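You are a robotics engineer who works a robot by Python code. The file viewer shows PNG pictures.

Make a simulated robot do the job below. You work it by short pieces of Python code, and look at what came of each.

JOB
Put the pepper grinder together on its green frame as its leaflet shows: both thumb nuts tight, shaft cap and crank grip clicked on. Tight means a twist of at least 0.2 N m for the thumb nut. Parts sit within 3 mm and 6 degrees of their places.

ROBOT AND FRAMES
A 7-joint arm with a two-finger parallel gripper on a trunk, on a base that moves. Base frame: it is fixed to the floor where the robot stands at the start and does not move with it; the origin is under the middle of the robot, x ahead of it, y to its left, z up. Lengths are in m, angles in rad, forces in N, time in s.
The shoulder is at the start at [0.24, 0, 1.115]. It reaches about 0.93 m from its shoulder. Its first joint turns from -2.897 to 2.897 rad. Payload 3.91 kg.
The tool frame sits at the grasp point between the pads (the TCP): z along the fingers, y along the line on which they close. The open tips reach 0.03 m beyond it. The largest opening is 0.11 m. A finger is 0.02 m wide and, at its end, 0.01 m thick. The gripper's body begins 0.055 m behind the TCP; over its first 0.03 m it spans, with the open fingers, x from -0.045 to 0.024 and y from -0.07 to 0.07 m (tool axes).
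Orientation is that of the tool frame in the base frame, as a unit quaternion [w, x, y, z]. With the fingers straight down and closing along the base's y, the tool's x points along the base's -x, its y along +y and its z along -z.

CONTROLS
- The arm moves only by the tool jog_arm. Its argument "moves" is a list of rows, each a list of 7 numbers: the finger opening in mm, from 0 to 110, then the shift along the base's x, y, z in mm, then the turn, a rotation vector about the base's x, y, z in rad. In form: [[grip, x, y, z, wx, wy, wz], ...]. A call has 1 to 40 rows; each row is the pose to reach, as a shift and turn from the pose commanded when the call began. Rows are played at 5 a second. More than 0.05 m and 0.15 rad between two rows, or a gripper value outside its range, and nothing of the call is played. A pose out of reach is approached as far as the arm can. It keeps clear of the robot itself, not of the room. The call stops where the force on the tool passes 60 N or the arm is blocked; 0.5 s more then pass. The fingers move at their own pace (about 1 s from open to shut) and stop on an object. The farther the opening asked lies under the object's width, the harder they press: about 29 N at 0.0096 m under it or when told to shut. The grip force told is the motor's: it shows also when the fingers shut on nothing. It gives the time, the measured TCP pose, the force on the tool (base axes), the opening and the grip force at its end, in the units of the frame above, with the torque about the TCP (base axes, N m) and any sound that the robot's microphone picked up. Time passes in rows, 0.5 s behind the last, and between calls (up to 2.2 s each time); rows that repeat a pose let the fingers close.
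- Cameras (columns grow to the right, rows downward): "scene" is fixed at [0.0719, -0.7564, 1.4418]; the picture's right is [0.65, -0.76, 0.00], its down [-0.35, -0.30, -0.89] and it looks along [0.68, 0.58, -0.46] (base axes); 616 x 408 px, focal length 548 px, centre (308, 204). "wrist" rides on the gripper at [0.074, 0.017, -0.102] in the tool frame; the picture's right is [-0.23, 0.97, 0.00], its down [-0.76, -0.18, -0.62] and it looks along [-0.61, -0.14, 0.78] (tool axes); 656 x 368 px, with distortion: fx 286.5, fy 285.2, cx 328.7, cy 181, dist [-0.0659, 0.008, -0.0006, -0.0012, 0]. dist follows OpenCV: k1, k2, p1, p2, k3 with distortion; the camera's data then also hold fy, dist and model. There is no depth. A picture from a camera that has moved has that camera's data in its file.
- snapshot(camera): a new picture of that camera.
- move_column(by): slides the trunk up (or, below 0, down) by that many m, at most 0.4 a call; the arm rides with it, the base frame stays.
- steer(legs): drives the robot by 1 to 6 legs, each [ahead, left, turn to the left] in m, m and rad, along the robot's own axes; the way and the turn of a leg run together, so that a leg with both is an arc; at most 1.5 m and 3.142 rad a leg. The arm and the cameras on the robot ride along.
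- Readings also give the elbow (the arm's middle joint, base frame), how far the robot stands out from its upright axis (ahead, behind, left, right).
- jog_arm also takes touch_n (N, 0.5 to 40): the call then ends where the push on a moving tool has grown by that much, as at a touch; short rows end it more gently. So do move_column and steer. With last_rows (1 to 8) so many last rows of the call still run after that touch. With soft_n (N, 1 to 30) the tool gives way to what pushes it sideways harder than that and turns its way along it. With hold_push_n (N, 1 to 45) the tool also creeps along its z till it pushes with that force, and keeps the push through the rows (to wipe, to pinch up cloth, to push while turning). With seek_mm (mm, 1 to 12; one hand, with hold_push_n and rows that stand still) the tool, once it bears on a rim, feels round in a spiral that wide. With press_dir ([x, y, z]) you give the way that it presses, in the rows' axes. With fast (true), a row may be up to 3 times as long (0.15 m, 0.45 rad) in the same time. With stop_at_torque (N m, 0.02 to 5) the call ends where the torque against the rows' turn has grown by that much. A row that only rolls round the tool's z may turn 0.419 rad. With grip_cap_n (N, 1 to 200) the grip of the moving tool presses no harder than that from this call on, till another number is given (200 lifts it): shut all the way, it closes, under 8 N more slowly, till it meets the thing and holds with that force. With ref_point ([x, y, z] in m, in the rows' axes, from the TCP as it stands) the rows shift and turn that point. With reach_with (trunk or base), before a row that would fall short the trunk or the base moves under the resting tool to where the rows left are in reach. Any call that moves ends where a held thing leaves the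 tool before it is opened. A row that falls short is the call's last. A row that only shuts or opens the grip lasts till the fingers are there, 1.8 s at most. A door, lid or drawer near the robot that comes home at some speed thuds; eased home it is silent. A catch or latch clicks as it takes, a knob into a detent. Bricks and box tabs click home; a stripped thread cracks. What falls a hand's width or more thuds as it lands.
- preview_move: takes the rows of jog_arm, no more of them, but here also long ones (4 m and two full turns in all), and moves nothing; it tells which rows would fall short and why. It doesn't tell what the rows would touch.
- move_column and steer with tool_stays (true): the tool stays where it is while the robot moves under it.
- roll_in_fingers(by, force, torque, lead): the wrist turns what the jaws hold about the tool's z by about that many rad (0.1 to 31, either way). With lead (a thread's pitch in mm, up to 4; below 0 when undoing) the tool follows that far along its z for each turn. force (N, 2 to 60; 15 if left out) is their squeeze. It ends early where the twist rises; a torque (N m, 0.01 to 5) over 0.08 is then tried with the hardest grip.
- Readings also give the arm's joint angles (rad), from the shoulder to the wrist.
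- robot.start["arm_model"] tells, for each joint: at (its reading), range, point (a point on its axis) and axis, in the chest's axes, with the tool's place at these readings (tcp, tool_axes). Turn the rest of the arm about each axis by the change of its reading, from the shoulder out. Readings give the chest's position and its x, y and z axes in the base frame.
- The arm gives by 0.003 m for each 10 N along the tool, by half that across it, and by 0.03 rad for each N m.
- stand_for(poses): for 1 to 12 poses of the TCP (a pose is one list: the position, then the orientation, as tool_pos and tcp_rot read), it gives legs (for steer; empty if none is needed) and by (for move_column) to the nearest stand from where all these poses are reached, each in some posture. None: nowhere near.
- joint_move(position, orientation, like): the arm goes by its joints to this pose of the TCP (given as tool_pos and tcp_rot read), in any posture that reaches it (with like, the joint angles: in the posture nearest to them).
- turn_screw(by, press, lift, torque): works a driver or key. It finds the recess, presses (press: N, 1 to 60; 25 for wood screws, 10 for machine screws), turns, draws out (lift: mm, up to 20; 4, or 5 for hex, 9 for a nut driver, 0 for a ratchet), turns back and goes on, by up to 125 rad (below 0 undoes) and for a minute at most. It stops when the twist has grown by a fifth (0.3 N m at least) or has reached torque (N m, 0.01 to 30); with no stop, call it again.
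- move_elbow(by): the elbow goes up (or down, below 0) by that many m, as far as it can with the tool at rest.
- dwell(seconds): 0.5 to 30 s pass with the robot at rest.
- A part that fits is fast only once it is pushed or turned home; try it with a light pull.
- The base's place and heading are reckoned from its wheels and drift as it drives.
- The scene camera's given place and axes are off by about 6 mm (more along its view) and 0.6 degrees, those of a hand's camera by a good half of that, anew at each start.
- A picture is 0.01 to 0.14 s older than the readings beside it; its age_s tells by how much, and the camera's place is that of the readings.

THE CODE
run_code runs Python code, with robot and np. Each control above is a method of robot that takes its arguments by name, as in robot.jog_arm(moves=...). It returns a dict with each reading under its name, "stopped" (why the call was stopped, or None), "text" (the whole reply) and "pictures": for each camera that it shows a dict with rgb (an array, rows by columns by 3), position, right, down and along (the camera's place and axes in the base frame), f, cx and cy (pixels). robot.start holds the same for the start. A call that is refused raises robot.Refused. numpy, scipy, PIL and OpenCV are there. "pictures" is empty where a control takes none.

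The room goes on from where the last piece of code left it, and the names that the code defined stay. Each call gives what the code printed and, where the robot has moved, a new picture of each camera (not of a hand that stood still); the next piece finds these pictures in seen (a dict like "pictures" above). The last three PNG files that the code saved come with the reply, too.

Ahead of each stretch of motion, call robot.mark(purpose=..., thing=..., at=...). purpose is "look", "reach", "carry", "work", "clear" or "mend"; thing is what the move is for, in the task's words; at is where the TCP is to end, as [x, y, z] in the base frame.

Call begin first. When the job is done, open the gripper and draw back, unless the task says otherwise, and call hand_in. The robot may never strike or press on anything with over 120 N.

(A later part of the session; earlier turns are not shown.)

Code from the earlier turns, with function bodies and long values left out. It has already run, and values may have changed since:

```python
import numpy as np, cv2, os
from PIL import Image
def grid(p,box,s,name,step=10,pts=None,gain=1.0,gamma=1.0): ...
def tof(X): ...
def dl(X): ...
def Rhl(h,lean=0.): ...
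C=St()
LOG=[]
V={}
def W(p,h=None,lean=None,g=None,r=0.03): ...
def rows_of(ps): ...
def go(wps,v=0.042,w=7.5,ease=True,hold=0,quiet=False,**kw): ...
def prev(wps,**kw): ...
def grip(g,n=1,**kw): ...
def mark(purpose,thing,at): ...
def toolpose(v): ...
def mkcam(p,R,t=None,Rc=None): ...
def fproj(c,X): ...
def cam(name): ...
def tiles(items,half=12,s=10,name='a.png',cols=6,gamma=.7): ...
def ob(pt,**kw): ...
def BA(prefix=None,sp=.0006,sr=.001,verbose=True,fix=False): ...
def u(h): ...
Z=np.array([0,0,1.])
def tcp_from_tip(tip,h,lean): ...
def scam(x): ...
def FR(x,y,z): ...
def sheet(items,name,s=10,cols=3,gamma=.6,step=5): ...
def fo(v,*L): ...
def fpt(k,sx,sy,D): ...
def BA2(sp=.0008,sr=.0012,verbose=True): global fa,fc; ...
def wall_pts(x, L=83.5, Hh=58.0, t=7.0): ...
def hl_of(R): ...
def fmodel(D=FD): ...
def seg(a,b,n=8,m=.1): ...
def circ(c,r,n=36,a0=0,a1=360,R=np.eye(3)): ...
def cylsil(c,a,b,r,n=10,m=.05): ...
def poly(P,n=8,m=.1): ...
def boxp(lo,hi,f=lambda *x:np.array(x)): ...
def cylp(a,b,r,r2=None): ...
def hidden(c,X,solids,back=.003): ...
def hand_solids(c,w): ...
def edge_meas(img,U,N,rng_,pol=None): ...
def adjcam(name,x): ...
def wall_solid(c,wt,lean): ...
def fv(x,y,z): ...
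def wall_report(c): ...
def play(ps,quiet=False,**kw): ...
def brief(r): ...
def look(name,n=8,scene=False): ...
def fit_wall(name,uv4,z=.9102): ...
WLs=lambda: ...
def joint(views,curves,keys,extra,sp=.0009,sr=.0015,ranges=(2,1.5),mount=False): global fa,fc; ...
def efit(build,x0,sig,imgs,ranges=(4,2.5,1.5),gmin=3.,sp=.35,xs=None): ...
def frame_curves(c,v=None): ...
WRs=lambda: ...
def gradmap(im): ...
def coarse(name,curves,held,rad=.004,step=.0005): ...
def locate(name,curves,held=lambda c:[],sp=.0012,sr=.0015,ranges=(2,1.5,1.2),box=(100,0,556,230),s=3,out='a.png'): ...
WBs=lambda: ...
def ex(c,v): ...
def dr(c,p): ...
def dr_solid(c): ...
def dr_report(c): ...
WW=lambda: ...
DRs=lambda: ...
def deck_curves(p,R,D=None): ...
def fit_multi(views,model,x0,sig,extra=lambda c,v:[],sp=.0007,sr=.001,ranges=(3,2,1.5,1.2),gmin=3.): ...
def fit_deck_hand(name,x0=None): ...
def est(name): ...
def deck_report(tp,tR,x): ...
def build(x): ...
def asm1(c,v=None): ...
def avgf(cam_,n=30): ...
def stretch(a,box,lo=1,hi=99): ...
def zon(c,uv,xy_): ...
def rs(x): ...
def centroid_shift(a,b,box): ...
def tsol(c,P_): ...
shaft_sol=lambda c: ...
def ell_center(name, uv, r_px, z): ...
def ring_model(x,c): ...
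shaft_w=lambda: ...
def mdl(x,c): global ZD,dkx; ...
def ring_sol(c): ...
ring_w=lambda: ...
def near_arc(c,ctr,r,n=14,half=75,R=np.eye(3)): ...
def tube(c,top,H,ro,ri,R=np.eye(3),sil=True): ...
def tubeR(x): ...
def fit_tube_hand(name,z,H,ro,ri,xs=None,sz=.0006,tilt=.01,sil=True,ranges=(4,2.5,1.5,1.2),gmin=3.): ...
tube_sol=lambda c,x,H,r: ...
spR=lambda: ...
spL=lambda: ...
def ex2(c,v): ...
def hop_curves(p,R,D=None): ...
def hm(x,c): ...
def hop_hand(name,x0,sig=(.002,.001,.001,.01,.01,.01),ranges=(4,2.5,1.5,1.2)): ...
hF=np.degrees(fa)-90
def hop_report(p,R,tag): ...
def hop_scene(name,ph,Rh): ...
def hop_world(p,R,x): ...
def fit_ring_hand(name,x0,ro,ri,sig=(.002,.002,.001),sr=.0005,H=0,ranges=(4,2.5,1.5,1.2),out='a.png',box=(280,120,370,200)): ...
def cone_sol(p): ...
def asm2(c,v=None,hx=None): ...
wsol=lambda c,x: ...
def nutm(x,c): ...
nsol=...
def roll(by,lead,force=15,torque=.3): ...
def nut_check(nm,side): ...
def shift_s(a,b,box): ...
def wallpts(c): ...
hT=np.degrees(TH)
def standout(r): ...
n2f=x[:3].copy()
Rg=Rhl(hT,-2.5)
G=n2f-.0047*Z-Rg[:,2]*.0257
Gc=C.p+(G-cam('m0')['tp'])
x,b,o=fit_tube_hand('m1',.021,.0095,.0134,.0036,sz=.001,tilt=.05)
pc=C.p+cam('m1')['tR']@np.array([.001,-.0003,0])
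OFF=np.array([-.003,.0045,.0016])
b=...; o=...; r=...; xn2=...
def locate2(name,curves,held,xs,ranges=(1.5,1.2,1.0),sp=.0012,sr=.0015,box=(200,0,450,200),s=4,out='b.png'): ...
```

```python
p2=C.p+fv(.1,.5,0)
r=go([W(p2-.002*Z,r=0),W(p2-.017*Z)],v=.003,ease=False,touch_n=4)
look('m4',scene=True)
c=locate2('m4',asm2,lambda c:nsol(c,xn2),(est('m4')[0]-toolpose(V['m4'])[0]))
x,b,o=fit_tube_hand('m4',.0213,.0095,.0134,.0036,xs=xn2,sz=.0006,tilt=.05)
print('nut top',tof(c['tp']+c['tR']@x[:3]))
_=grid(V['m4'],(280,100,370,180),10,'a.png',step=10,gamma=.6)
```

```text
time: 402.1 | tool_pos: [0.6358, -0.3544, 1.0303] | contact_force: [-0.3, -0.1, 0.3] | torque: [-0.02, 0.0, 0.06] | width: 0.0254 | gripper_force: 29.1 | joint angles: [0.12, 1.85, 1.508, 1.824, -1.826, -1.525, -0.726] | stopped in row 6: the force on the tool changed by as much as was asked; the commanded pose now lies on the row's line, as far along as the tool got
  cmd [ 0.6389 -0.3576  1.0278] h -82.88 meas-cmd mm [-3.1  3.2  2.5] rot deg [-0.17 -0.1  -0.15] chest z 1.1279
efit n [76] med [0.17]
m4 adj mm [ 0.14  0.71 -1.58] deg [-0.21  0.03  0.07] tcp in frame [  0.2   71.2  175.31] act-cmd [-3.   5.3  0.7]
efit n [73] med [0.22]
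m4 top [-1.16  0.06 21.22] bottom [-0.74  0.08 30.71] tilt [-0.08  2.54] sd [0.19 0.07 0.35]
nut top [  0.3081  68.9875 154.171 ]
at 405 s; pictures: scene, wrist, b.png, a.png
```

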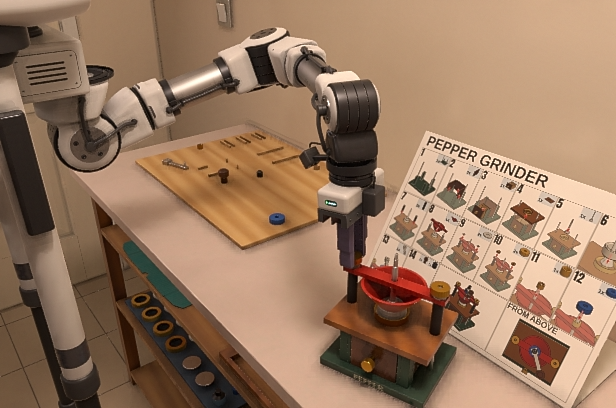

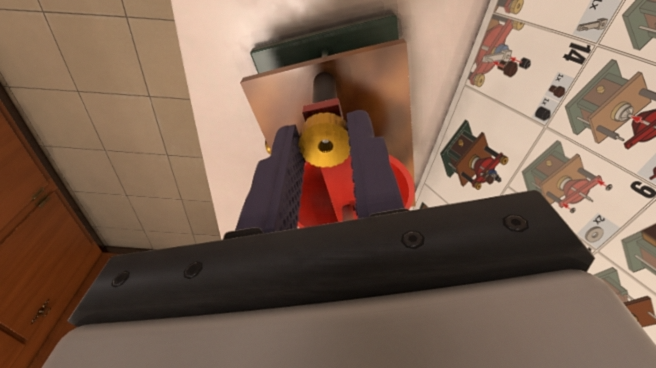

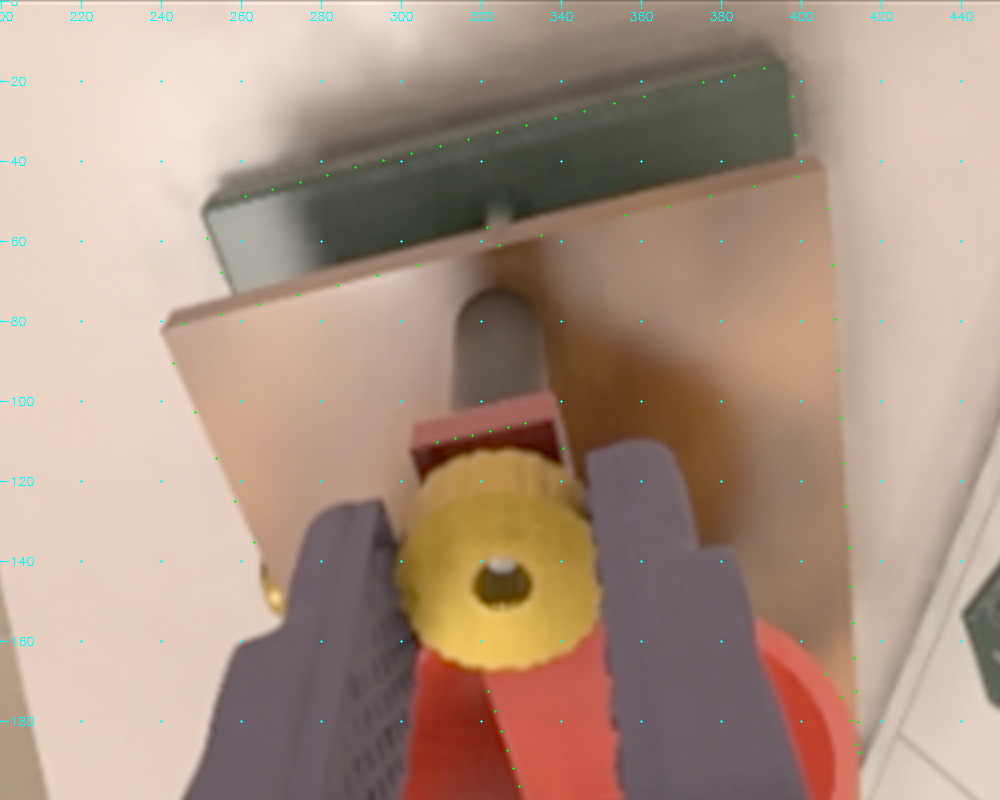

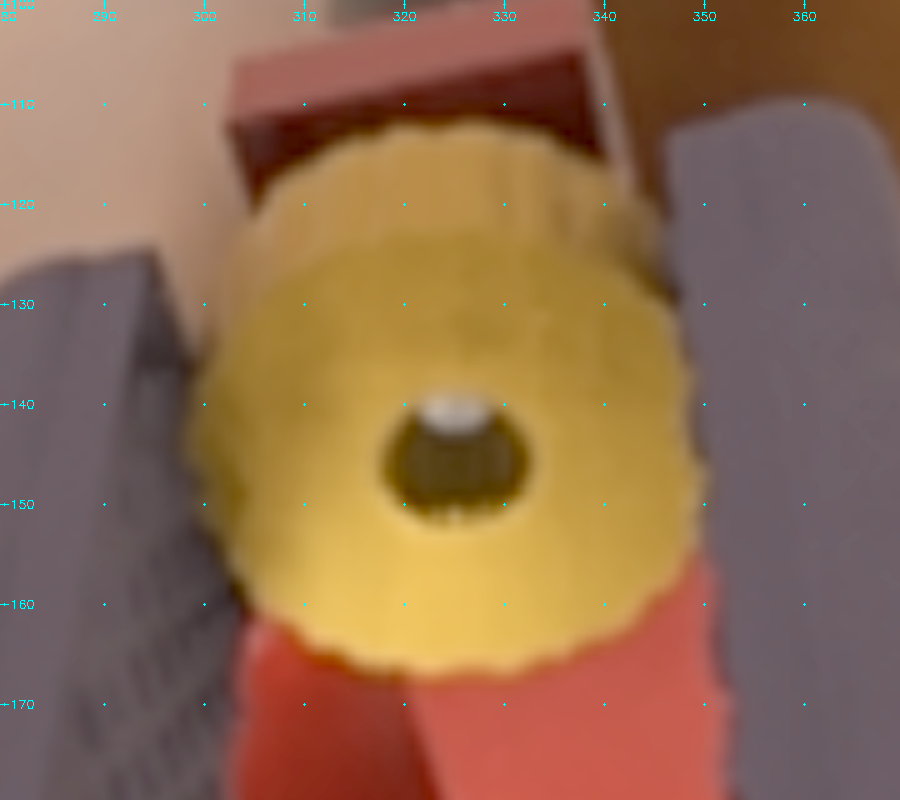

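```python
mark('work','thumb nut',FR(0,68,171))
p2=C.p+fv(.1,-2.4,0)
r=play([(C.p,C.R,34,C.h,C.lean),(p2,Rhl(C.h,0),34,C.h,0.)],quiet=True)
look('m5')
x,b,o=fit_tube_hand('m5',.0213,.0095,.0134,.0036,sz=.0006,tilt=.01)
_=grid(V['m5'],(280,100,370,180),10,'a.png',step=10,gamma=.6,pts=o)
if abs(x[0])<.0012 and abs(x[1])<.001:
    r=roll(31,1.0)
    x=nut_check('m6',1)
```

```text
efit n [101] med [0.23]
m5 top [ 0.63  0.39 20.72] bottom [ 0.71  0.4  30.22] tilt [-0.02  0.44] sd [0.13 0.05 0.23]
time: 466.3 | tool_pos: [0.6371, -0.3563, 1.0288] | contact_force: [0.1, -0.7, -0.2] | mean force: [-0.2, 0.19, -0.14] | torque: [0.0, 0.01, -0.02] | width: 0.0402 | gripper_force: 0.0 | joint angles: [0.248, 1.412, 1.159, 1.777, -1.501, -2.004, 2.574] | fingers rolled: 19.024 | strokes: 7
  cmd [ 0.6397 -0.3598  1.0267] h 86.44 meas-cmd mm [-2.6  3.5  2.1] rot deg [0. 0. 0.] chest z 1.128
efit n [77] med [0.1]
m6 adj mm [-0.47 -1.21  0.17] deg [-0.04  0.07  0.06] sd [0.08 0.11 0.17] tcp in frame [  0.05  67.73 174.11] hl [86.48 -0.22  0.52] act-cmd [-3.5  4.   0.6]
efit n [101] med [0.25]
m6 top [-0.49 -0.23 23.32] bottom [-0.48 -0.24 33.82] tilt [0.05 0.03] sd [0.14 0.05 0.25]
nut bottom [  0.1044  68.3472 140.2988] elbow [0.8013, -0.0714, 1.0854]
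at 466 s; pictures: scene, wrist, a.png, c.png
```

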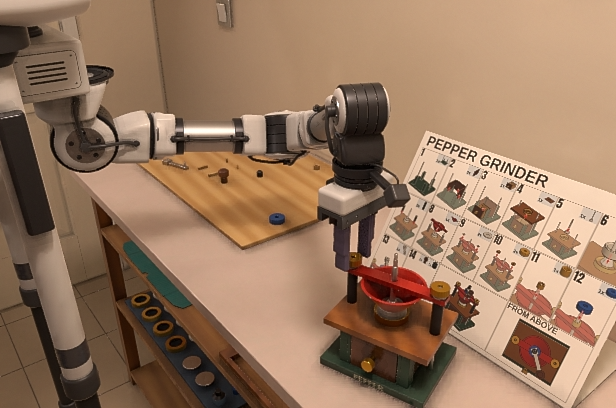

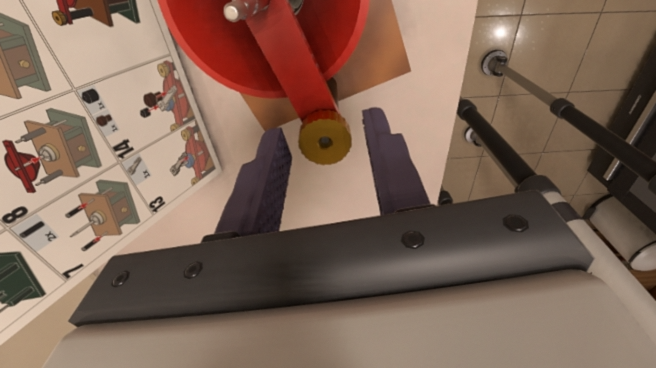

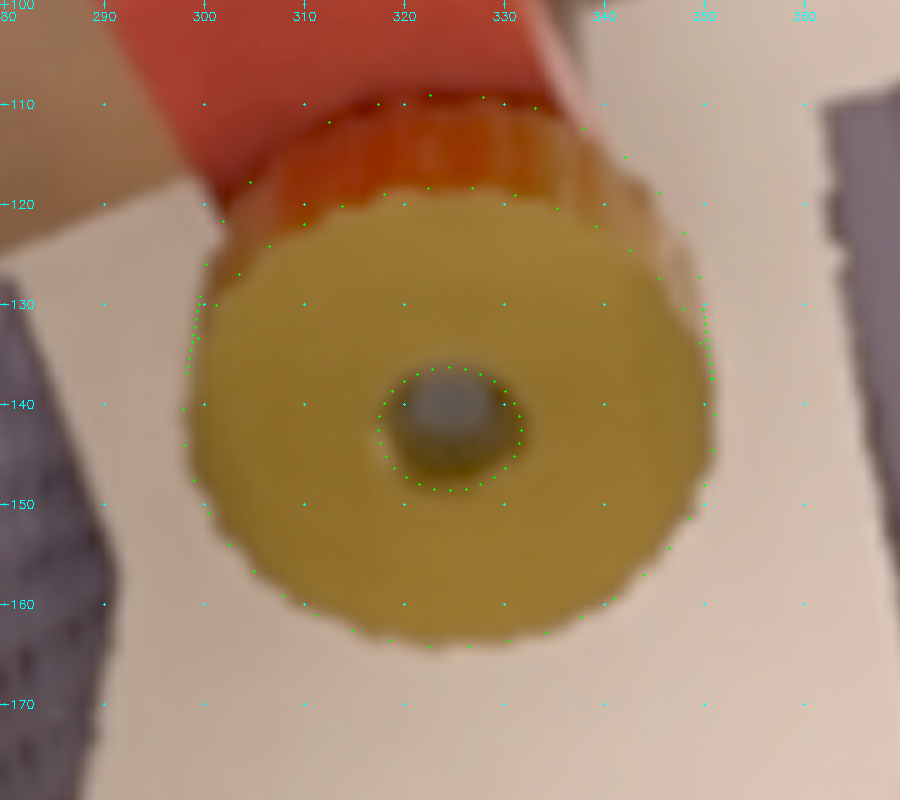

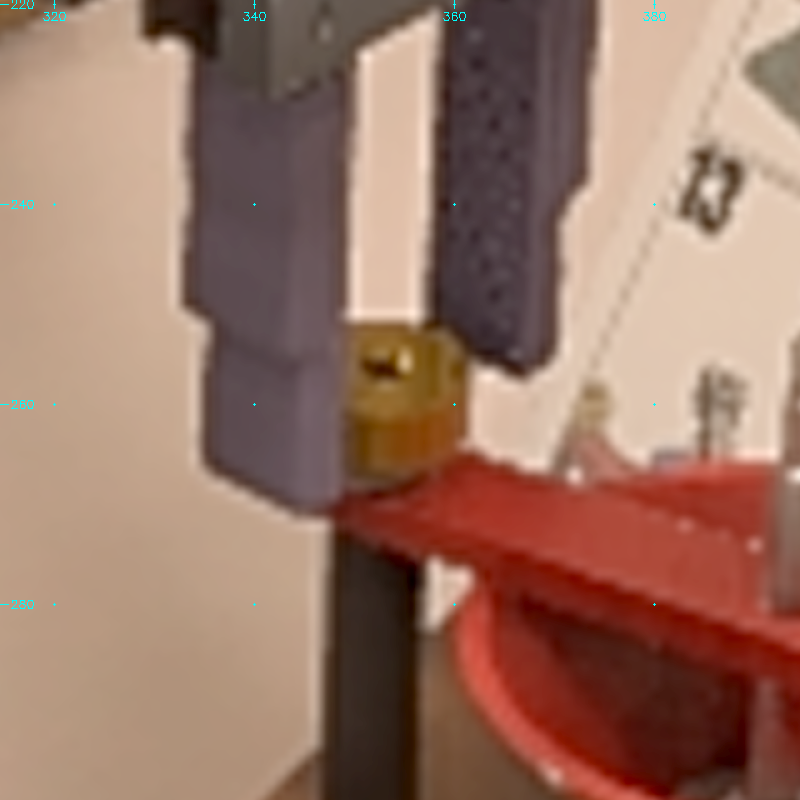

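```python
def fixh():
    q=C.last['joint angles'];print('h',C.h,'q7',q[6])
C.h-=360
r=roll(15,1.2)
# unwrap the heading by joint 7
q7=r['joint angles'][6];hexp=-273.56-np.degrees(q7-2.574);C.h=hexp+((C.h-hexp+180)%360-180);print('h',C.h)
x=nut_check('m7',1)
```

```text
time: 537.8 | tool_pos: [0.6361, -0.3564, 1.027] | contact_force: [0.6, -0.9, 1.0] | mean force: [-0.24, -0.03, 0.1] | torque: [0.04, 0.0, 0.01] | width: 0.0401 | gripper_force: 0.1 | joint angles: [0.258, 1.384, 1.133, 1.778, -1.477, -2.028, 0.689] | fingers rolled: 13.823 | strokes: 7 | stopped: the twist at the wrist rose to the torque asked for
  cmd [ 0.6387 -0.3599  1.0249] h -165.52 meas-cmd mm [-2.6  3.5  2.1] rot deg [0. 0. 0.] chest z 1.128
h -165.52371407945725
efit n [136] med [0.16]
m7 adj mm [ 0.78  0.19 -1.34] deg [-0.08  0.03 -0.01] sd [0.09 0.08 0.1 ] tcp in frame [  0.06  67.87 173.76] hl [-165.41   -0.77   -0.32] act-cmd [-2.5  4.3  2. ]
efit n [99] med [0.27]
m7 top [-0.24 -0.29 23.78] bottom [-0.23 -0.29 34.28] tilt [0.   0.08] sd [0.15 0.06 0.27]
nut bottom [ -0.6815  68.2547 139.4895] elbow [0.7998, -0.0726, 1.0755]
at 538 s; pictures: scene, wrist, a.png, c.png
```

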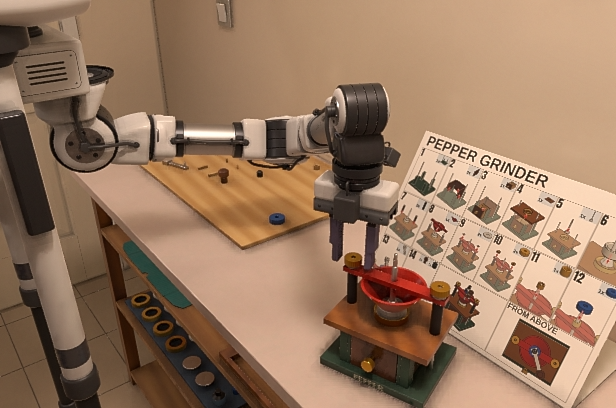

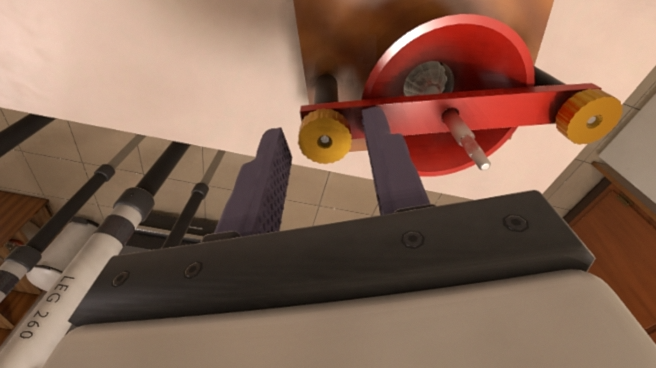

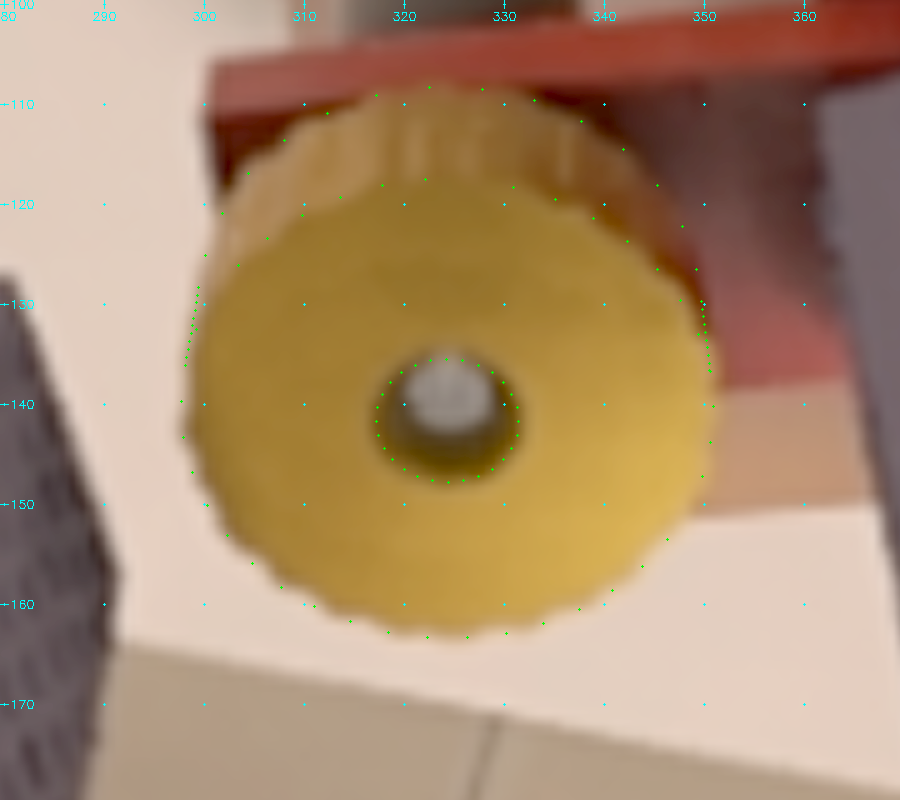

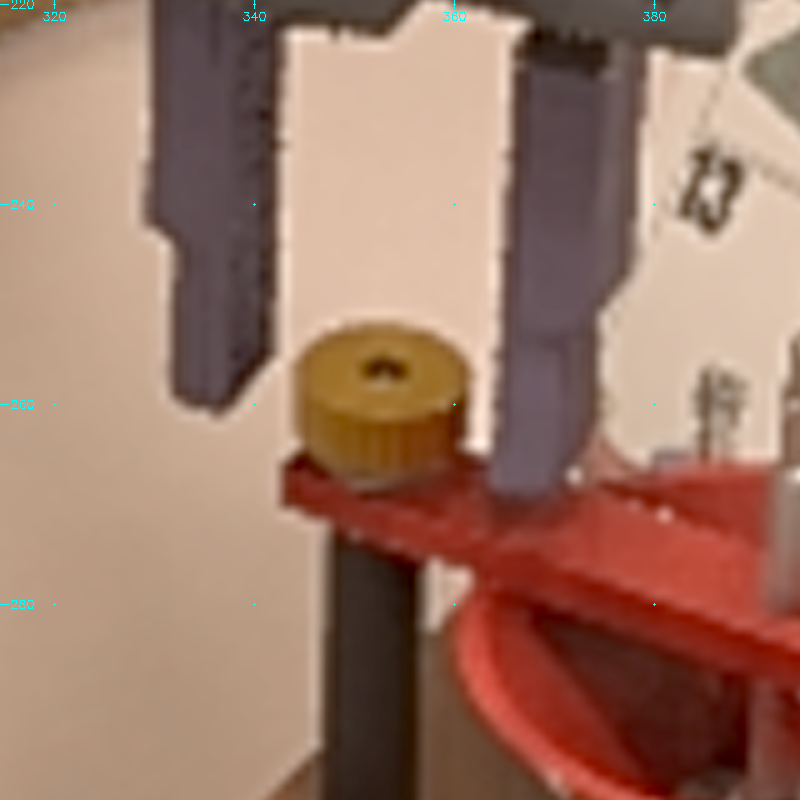

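```python
print([k[2].get('sound') for k in LOG[-12:]], [k for k in C.last])
bs=np.array([1.029,.496,.863])
for nm in ['g0','g1','c1','h1','h0']:
    print(nm,fproj(cam(nm),bs[None]).round(1))
mark('clear','thumb nut',FR(0,68,220))
p0=C.p.copy()
Hv=np.array([bs[0],bs[1],.919])-np.array([-.003,.004,0])
wps=[W(p0+.055*Z,g=38,lean=0,r=.025),W([.78,-.05,1.06],-135,r=.15),W(Hv+.05*Z+np.array([-.01,-.02,0]),-103,g=30,r=.05),W(Hv,-103,0)]
prev(wps)
mark('reach','bushing',[bs[0],bs[1],.884])
r=go(wps)
look('n0',scene=True)
U=fproj(cam('n0'),bs[None])[0];print(U)
_=grid(V['n0'],(int(U[0])-35,int(U[1])-35,int(U[0])+35,int(U[1])+30),13,'a.png',step=10,gamma=.8)
_=grid(V['n0_s'],(320,235,470,325),7,'b.png',step=20,gamma=.7)
```

```text
[None, None, None, None, None, None, None, None, None, None, None, None] ['stopped', 'text', 'time', 'tool_pos', 'tcp_rot', 'contact_force', 'mean force', 'torque', 'width', 'gripper_force', 'joint angles', 'elbow', 'trunk travel left (down, up)', 'robot x, y, heading', 'stands out', 'chest position', 'chest axes', 'fingers rolled', 'strokes', 'pictures']
g0 [[277.6  -1.9]]
g1 [[237.2 -19.2]]
c1 [[152.1 103. ]]
h1 [[ 103.1 -634.7]]
h0 [[  74.8 -851.1]]
27 rows: every row is in reach
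time: 543.6 | tool_pos: [1.0292, 0.496, 0.9212] | contact_force: [0.0, 0.1, 0.0] | torque: [0.02, -0.01, -0.01] | width: 0.0304 | gripper_force: 0.1 | joint angles: [-1.386, 1.524, 1.508, 1.098, -1.501, -1.606, 1.868]
  cmd [1.032 0.492 0.919] h -103.0 meas-cmd mm [-2.8  4.   2.2] rot deg [ 0.    0.   -0.07] chest z 1.1312
[324.4403 112.129 ]
at 544 s; pictures: scene, wrist, a.png, b.png
```

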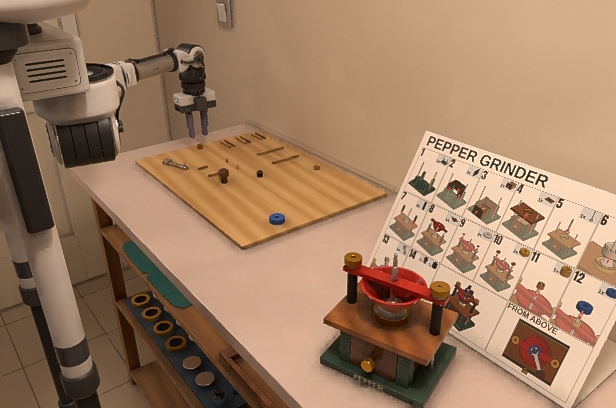

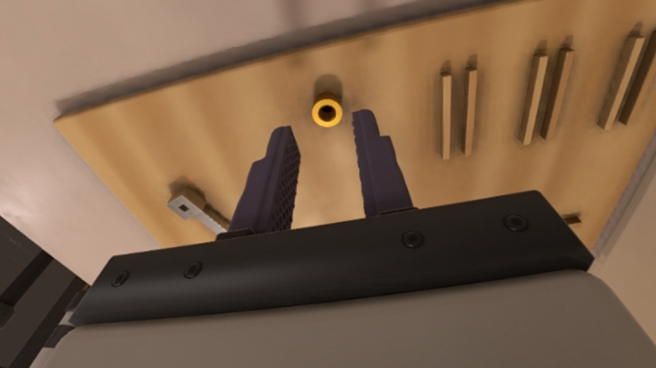

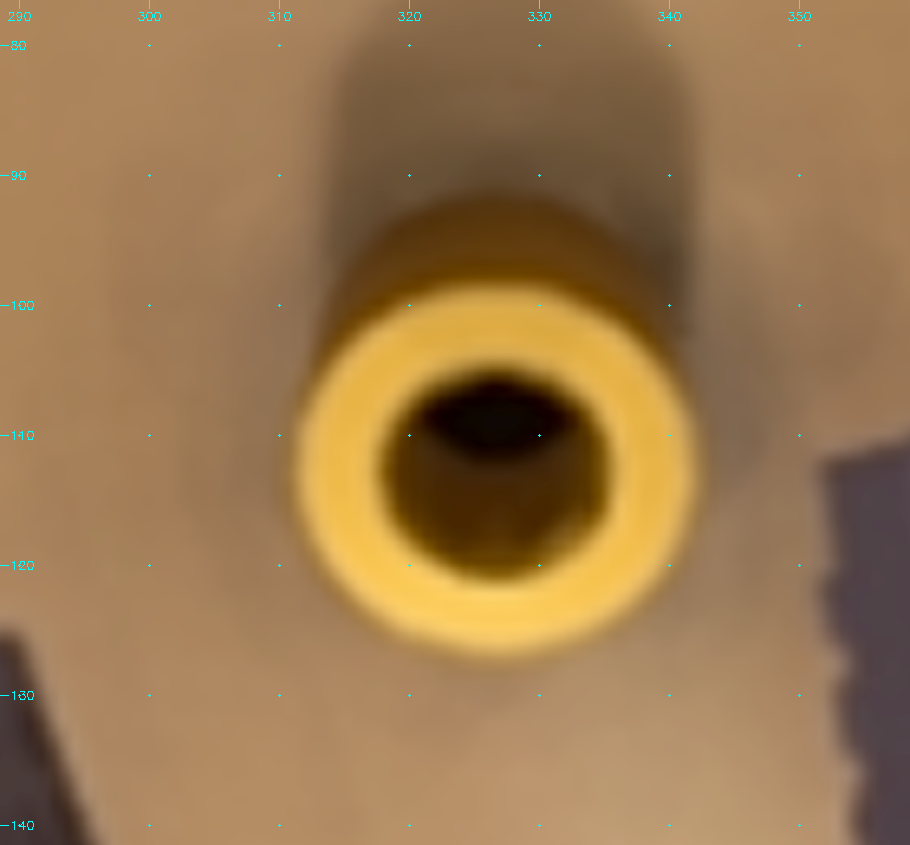

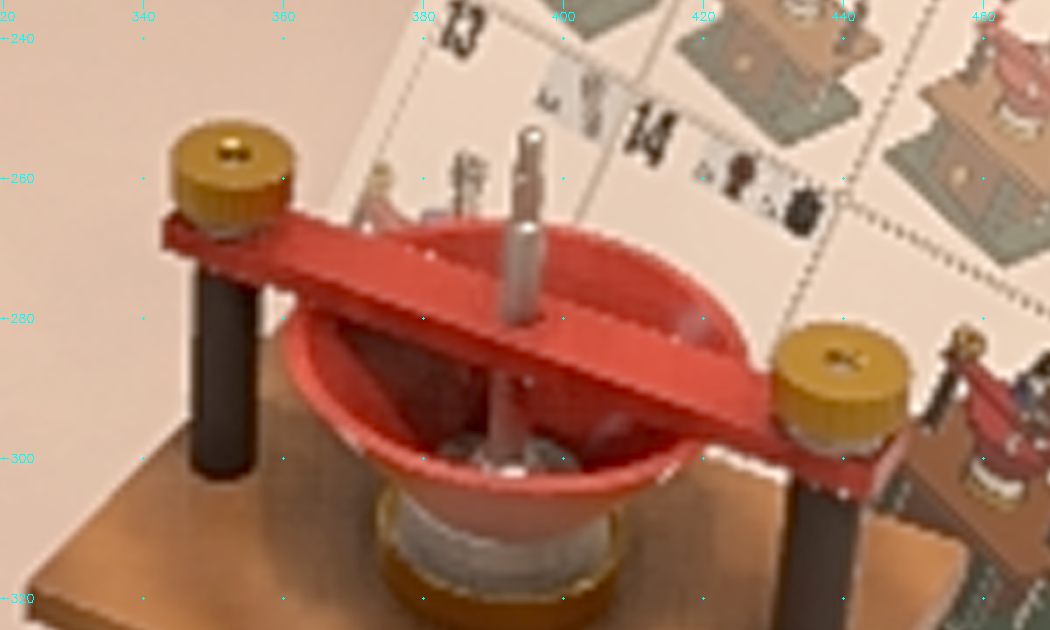

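```python
ZT=.8515
x,sd,oo=fit_multi(['n0','g0'],lambda x,c:tube(c,np.r_[x[:2],ZT+x[2]],x[2],x[3],x[4]),[1.030,.496,.012,.009,.005],[.002,.002,.002,.001,.001],ranges=(3,2,1.5,1.2));print(x.round(4),(sd*1e3).round(2))
BU=x.copy();c=cam('n0');top=np.r_[x[:2],ZT+x[2]];print(c['tR'].T@(top-c['tp']),c['tp'])
_=grid(V['n0'],(295,80,360,135),13,'b.png',step=10,gamma=.7,pts=oo[0])
if .009<x[2]<.016:
    G=np.r_[x[:2],ZT+.003+.0302];Gc=C.p+(G-c['tp'])
    r=go(W(Gc,g=28),v=.02)
    look('n1')
    xb,b,o=fit_tube_hand('n1',.0332-BU[2],BU[2],BU[3],BU[4],sz=.001,tilt=.002)
    _=grid(V['n1'],(280,100,370,180),10,'a.png',step=10,gamma=.8,pts=o)
```

```text
efit n [100, 50] med [0.08, 0.11]
n0 [-0.2   0.29 -0.06] [ 0.01 -0.    0.  ]
g0 [ 0.23 -0.21 -0.11] [-0. -0. -0.]
[1.0298 0.4954 0.0119 0.009  0.0053] [0.49 0.51 0.25 0.05 0.04]
[-0.0004  0.0007  0.0571] [1.0292 0.4959 0.9205]
time: 545.0 | tool_pos: [1.0301, 0.4935, 0.886] | contact_force: [0.3, 0.3, 0.1] | torque: [0.04, -0.01, -0.04] | width: 0.0285 | gripper_force: 0.2 | joint angles: [-1.384, 1.491, 1.553, 1.096, -1.491, -1.55, 1.862]
  cmd [1.0326 0.4914 0.8832] h -103.0 meas-cmd mm [-2.5  2.1  2.8] rot deg [ 0.16 -0.02 -0.07] chest z 1.1291
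efit n [95] med [0.07]
n1 top [ 2.16 -0.8  21.8 ] bottom [ 2.15 -0.8  33.68] tilt [-0.   -0.04] sd [0.17 0.06 0.31]
at 545 s; pictures: scene, wrist, b.png, a.png
```

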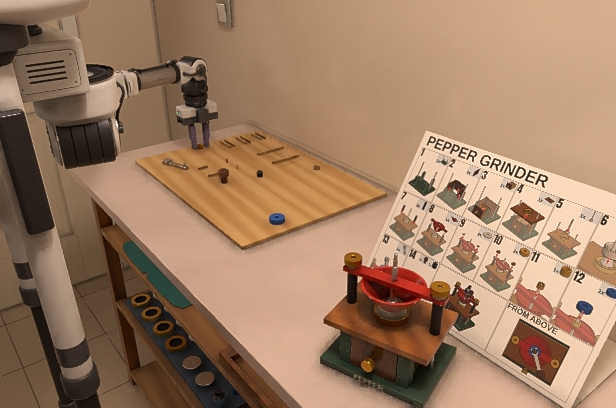

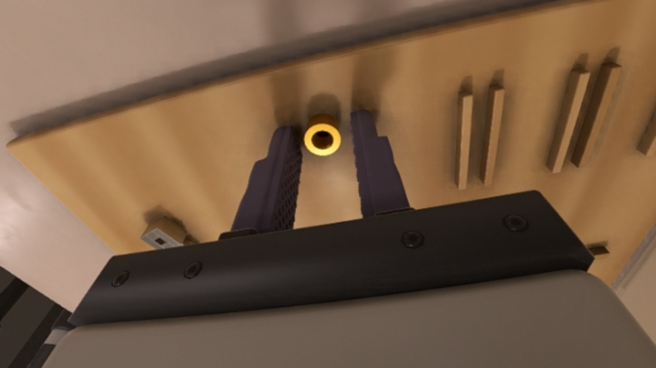

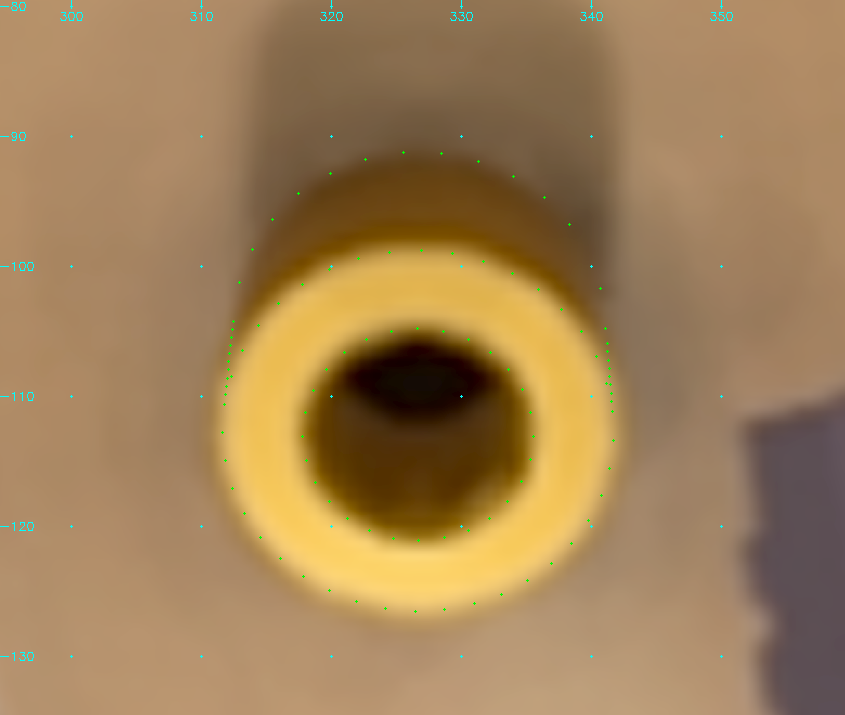

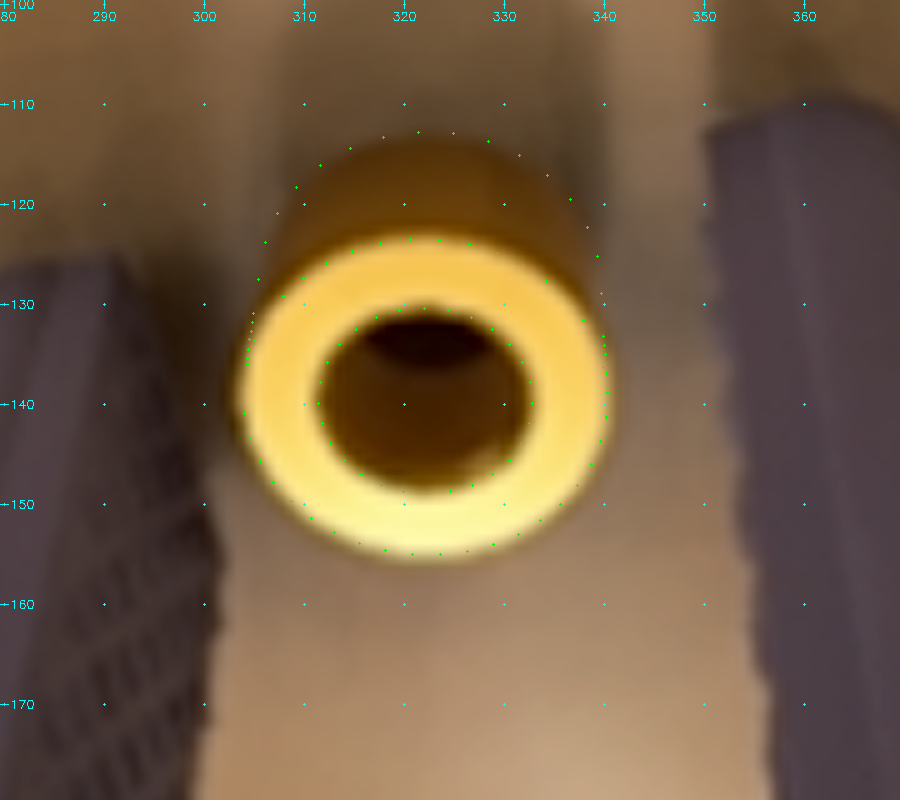

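```python
pc=C.p+cam('n1')['tR']@np.array([.0016,-.0006,0])
r=play([(pc,C.R,27,C.h,C.lean),(pc,C.R,0,C.h,C.lean),(pc,C.R,0,C.h,C.lean)])
look('n2')
xb,b,o=fit_tube_hand('n2',.0218,BU[2],BU[3],BU[4],sz=.0005,tilt=.005)
_asm2=asm2
def asm3(c,v=None,hx=None):
    cur,sol=_asm2(c,v,hx)
    for s in(1,-1):
        cur=cur+[circ(FR(0,s*68,149.9),.0134,30),circ(FR(0,s*68,149.9),.0036,12)];sol=sol+[cylp(FR(0,s*68,139),FR(0,s*68,149.3),.0138)]
    return cur,sol
bsol=lambda c,x,H,ro:[tsol(c,cylp(x[:3],x[:3]+np.array([0,0,H]),ro+.001))]
if .014<r['width']<.02:
    mark('carry','bushing',FR(0,0,168.5))
    p0=C.p.copy();Rt=Rhl(-103)
    Tg=FR(0,.5,187)-Rt@b-OFF
    r=go([W(p0+.08*Z,r=.045),W([.78,-.08,1.09],r=.15),W(Tg+.03*Z,r=.025),W(Tg)])
    look('n3',scene=True)
    xb,b,o=fit_tube_hand('n3',.0218,BU[2],BU[3],BU[4],xs=xb,sz=.0005,tilt=.005)
    _=grid(V['n3'],(280,90,370,170),10,'a.png',step=10,gamma=.7,pts=o)
    c=locate2('n3',asm3,lambda c:bsol(c,xb,BU[2],BU[3]),est('n3')[0]-toolpose(V['n3'])[0],ranges=(2,1.5,1.2))
    print('bottom',tof(c['tp']+c['tR']@b))
```

```text
time: 546.1 | tool_pos: [1.0299, 0.4965, 0.8861] | contact_force: [-0.8, 1.0, 1.1] | mean force: [0.0, -0.22, 0.36] | torque: [0.02, -0.02, 0.02] | width: 0.017 | gripper_force: 28.6 | joint angles: [-1.384, 1.491, 1.552, 1.091, -1.489, -1.55, 1.869]
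  cmd [1.0324 0.4931 0.8832] h -103.0 meas-cmd mm [-2.5  3.4  2.9] rot deg [ 0.16 -0.02 -0.07] chest z 1.1291
efit n [70] med [0.09]
n2 top [ 0.07  0.06 21.83] bottom [ 0.05  0.06 33.71] tilt [ 0.01 -0.1 ] sd [0.18 0.07 0.33]
time: 552.3 | tool_pos: [0.6426, -0.4236, 1.076] | contact_force: [0.7, 0.7, 0.0] | torque: [-0.02, -0.01, 0.01] | width: 0.017 | gripper_force: 29.0 | joint angles: [0.321, 1.892, 1.529, 1.464, -1.888, -1.642, -0.23]
  cmd [ 0.6474 -0.427   1.0723] h -103.0 meas-cmd mm [-4.8  3.4  3.7] rot deg [ 0.02  0.16 -0.07] chest z 1.1276
efit n [74] med [0.28]
n3 top [-0.08  0.17 21.89] bottom [-0.1   0.18 33.77] tilt [-0.02 -0.08] sd [0.21 0.08 0.36]
efit n [158] med [0.13]
n3 adj mm [ 0.57  0.64 -0.59] deg [-0.03 -0.01 -0.02] tcp in frame [ -0.83   0.83 220.75] act-cmd [-3.8  4.8  1.6]
bottom [ -0.8006   0.7219 186.9779]
at 552 s; pictures: scene, wrist, a.png, b.png
```

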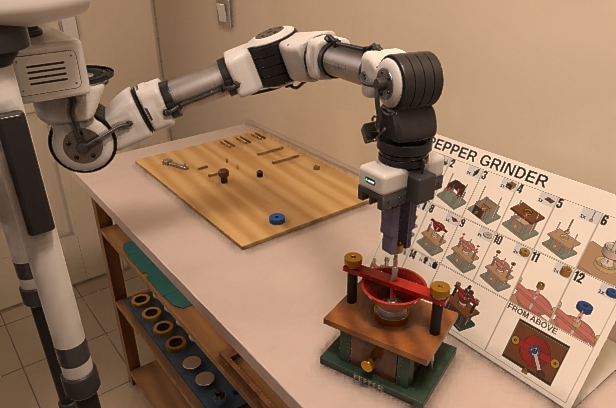

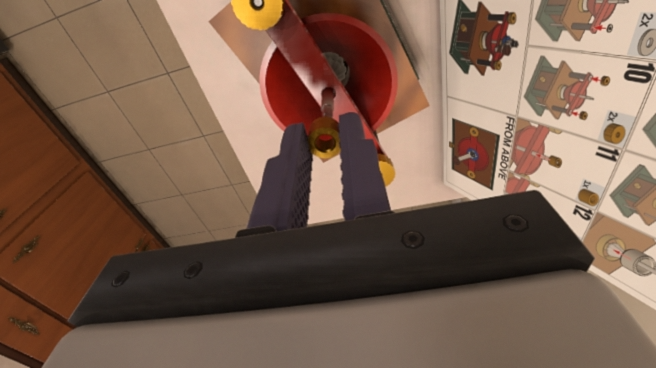

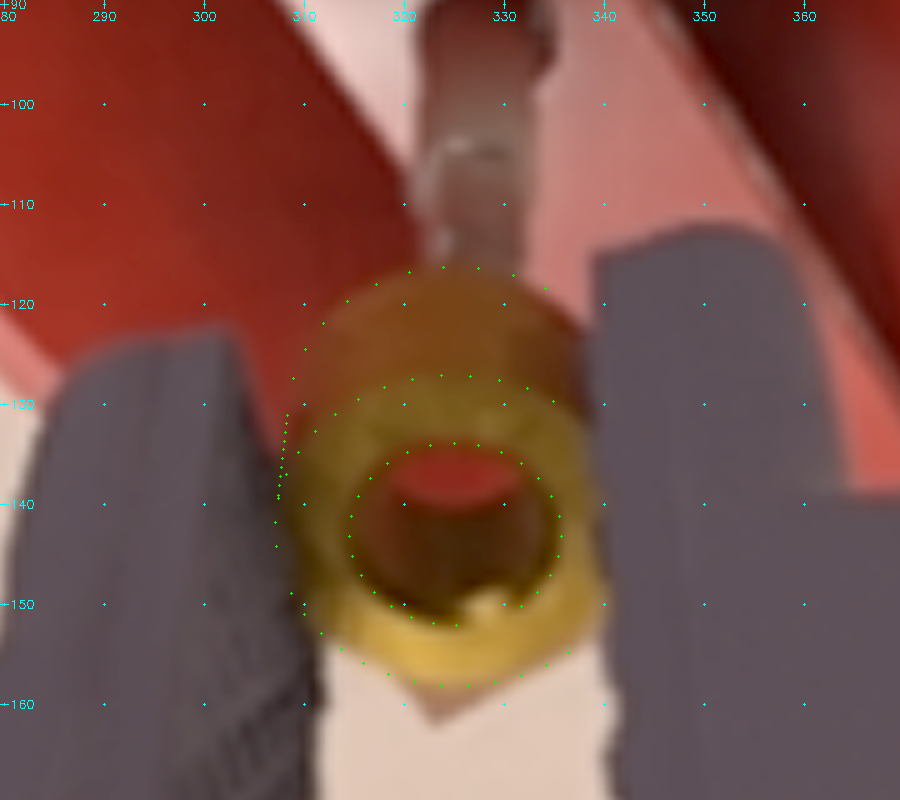

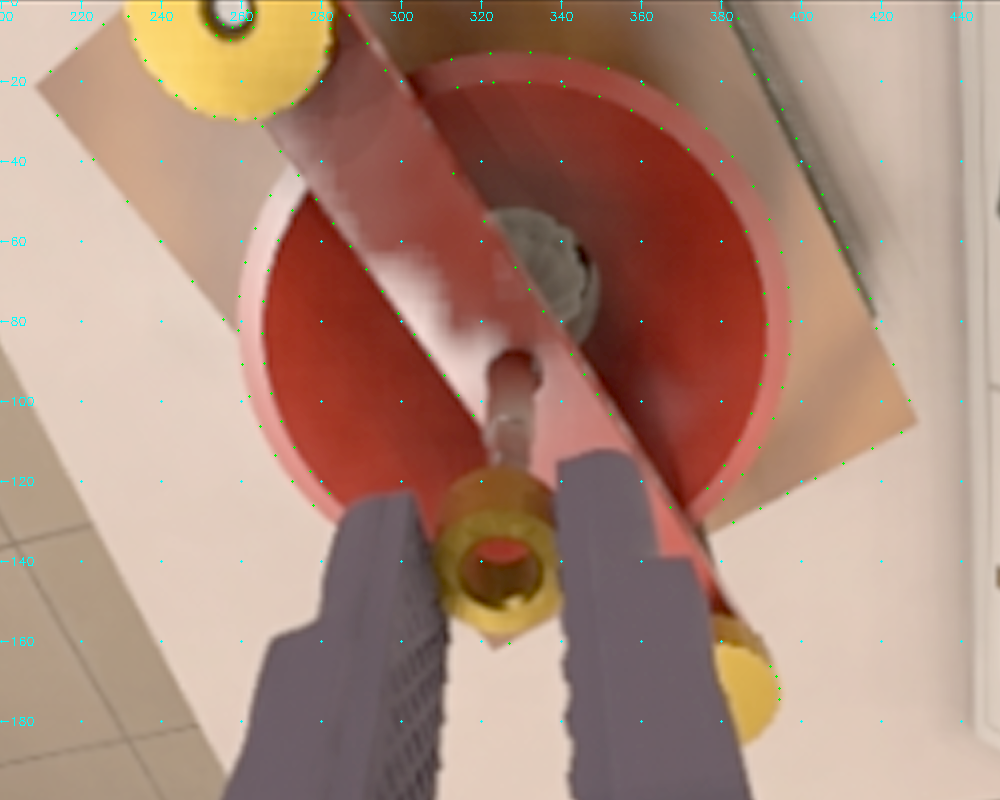

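```python
ims=[]
for nm in ['m7','m6','j5']:
    c=cam(nm);U=fproj(c,FR(0,.5,181)[None])[0];print(nm,U)
    P=np.vstack([circ(FR(0,.5,181),.002,12)[0],circ(FR(0,.5,157.5),.004,16)[0]])
    ims.append(grid(V[nm],(int(U[0])-30,max(0,int(U[1])-45),int(U[0])+25,max(0,int(U[1])-45)+60),8,None,step=10,gamma=.7,pts=fproj(c,P)))
Image.fromarray(np.hstack(ims)).save('c.png')
p2=C.p+fv(.7,-.2,0)
r=go([W(p2-.003*Z,r=0),W(p2-.055*Z)],v=.005,ease=False,touch_n=4)
look('n4',scene=True)
xb,b,o=fit_tube_hand('n4',.0218,BU[2],BU[3],BU[4],xs=xb,sz=.0005,tilt=.005)
c=locate2('n4',asm3,lambda c:bsol(c,xb,BU[2],BU[3]),est('n4')[0]-toolpose(V['n4'])[0],ranges=(2,1.5,1.2),box=(200,0,450,230))
print('bottom',tof(c['tp']+c['tR']@b))
```

```text
m7 [485.988 167.746]
m6 [230.3598  14.1545]
j5 [264.0792   6.8032]
time: 555.4 | tool_pos: [0.646, -0.4229, 1.0243] | contact_force: [-0.7, 0.3, 0.7] | torque: [0.04, 0.01, -0.04] | width: 0.017 | gripper_force: 29.2 | joint angles: [0.309, 1.822, 1.58, 1.513, -1.826, -1.576, -0.248] | stopped in row 12: the force on the tool changed by as much as was asked; the commanded pose now lies on the row's line, as far along as the tool got
  cmd [ 0.6481 -0.4271  1.0206] h -103.0 meas-cmd mm [-2.1  4.2  3.7] rot deg [0.11 0.23 0.02] chest z 1.1285
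efit n [63] med [0.24]
n4 top [-0.02  0.12 21.91] bottom [-0.03  0.12 33.79] tilt [ 0.   -0.03] sd [0.22 0.08 0.39]
efit n [156] med [0.14]
n4 adj mm [ 1.19  0.53 -1.05] deg [-0.03  0.01  0.01] tcp in frame [  1.59   0.76 169.93] act-cmd [-2.1  5.1  2.5]
bottom [  1.5722   0.7224 136.1352]
at 555 s; pictures: scene, wrist, c.png, b.png
```

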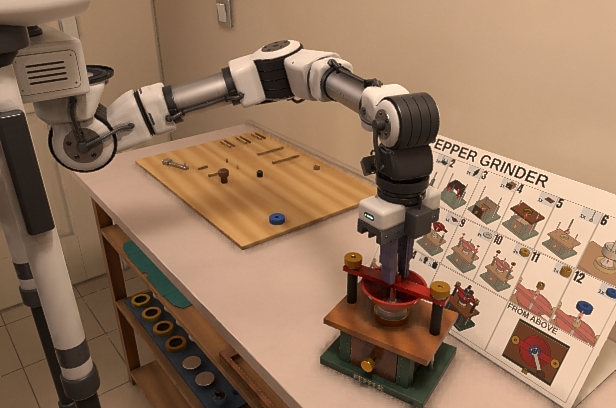

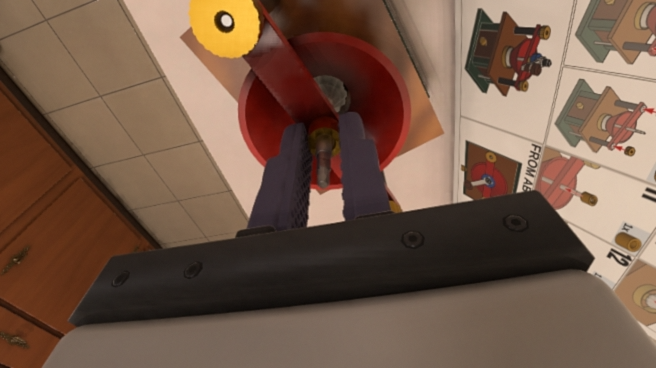

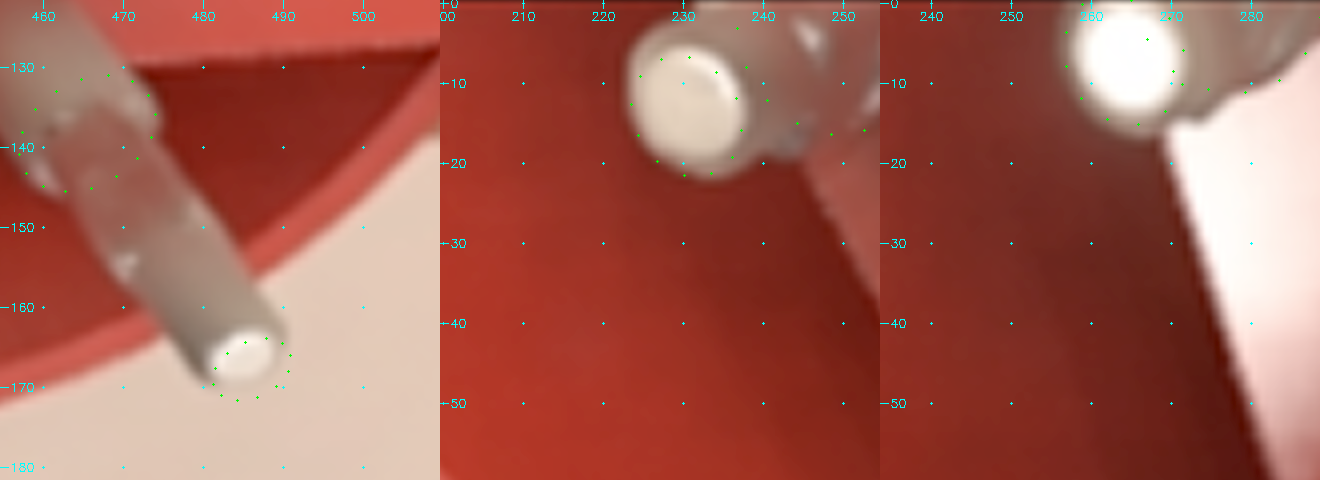

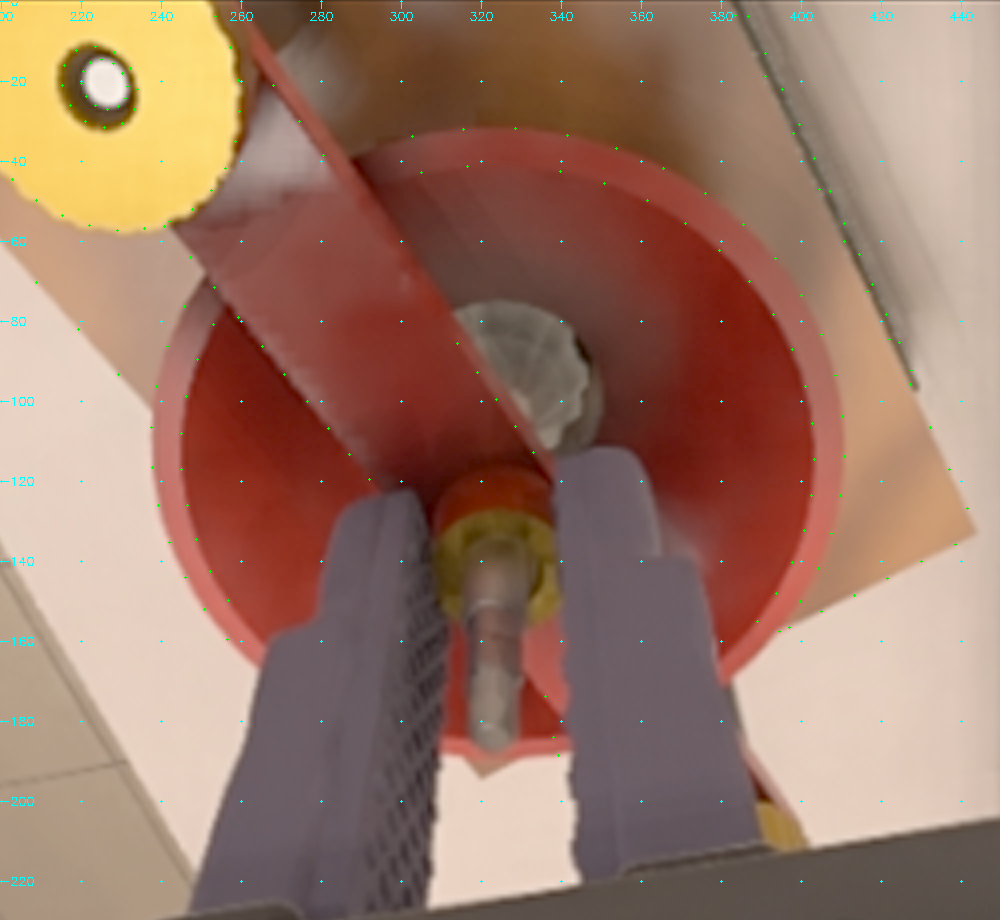

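```python
mark('clear','bushing',FR(0,0,235))
r=play([(C.p+fv(-.8,0,0),C.R,27,C.h,C.lean)],quiet=True)
p0=C.p.copy()
ds=np.array([.85,.007,.8635])
x,sd,oo=fit_multi(['f1','d1','d3'],lambda x,c:tube(c,np.r_[x[:2],ZT+x[2]],x[2],x[3],x[4]),[.85,.007,.012,.018,.005],[.003,.003,.002,.002,.001],ranges=(5,3,2,1.5,1.2));print(x.round(4),(sd*1e3).round(2))
if sd[0]<.0015 and np.linalg.norm(x[:2]-ds[:2])<.008: ds[:2]=x[:2]
Hv=np.array([ds[0],ds[1],.92])-OFF
mark('reach','blue disc',[ds[0],ds[1],.884])
r=go([W(p0+.085*Z,g=32,r=.025),W([.76,-.16,1.06],g=48,r=.1),W(Hv+.04*Z,r=.04),W(Hv)])
look('o0',scene=True)
x,sd,oo=fit_multi(['o0','d3'],lambda x,c:tube(c,np.r_[x[:2],ZT+x[2]],x[2],x[3],x[4]),[ds[0],ds[1],.012,.018,.005],[.003,.003,.002,.002,.001],ranges=(6,4,3,2,1.5,1.2));print(x.round(4),(sd*1e3).round(2))
_=grid(V['o0'],(280,60,375,160),10,'a.png',step=10,gamma=.7,pts=oo[0])
_=grid(V['o0_s'],(360,240,430,300),12,'b.png',step=20,gamma=.7)
```

```text
efit n [8, 65, 13] med [0.11, 0.34, 0.47]
f1 [ 0.01  1.56 -1.05] [ 0.04 -0.03 -0.05]
d1 [ 0.24 -0.57 -0.68] [-0.01 -0.02  0.01]
d3 [-0.15 -0.88 -0.15] [-0.02  0.    0.01]
[0.848  0.005  0.0097 0.0195 0.0027] [0.54 0.47 0.3  0.08 0.1 ]
time: 560.1 | tool_pos: [0.8472, 0.006, 0.9211] | contact_force: [-0.2, 0.4, -0.7] | torque: [-0.01, 0.02, -0.03] | width: 0.0468 | gripper_force: 0.0 | joint angles: [-1.042, 1.553, 1.581, 2.267, -1.552, -1.574, 0.347]
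  cmd [0.851  0.0005 0.9184] h -103.0 meas-cmd mm [-3.8  5.5  2.7] rot deg [0.02 0.16 0.09] chest z 1.1327
efit n [99, 15] med [0.26, 0.72]
o0 [ 0.14 -0.17  0.03] [-0.01 -0.01  0.  ]
d3 [0.   0.15 0.05] [ 0.  0. -0.]
[0.8454 0.0054 0.012  0.0176 0.0052] [0.56 0.52 0.41 0.09 0.05]
at 560 s; pictures: scene, wrist, a.png, b.png
```

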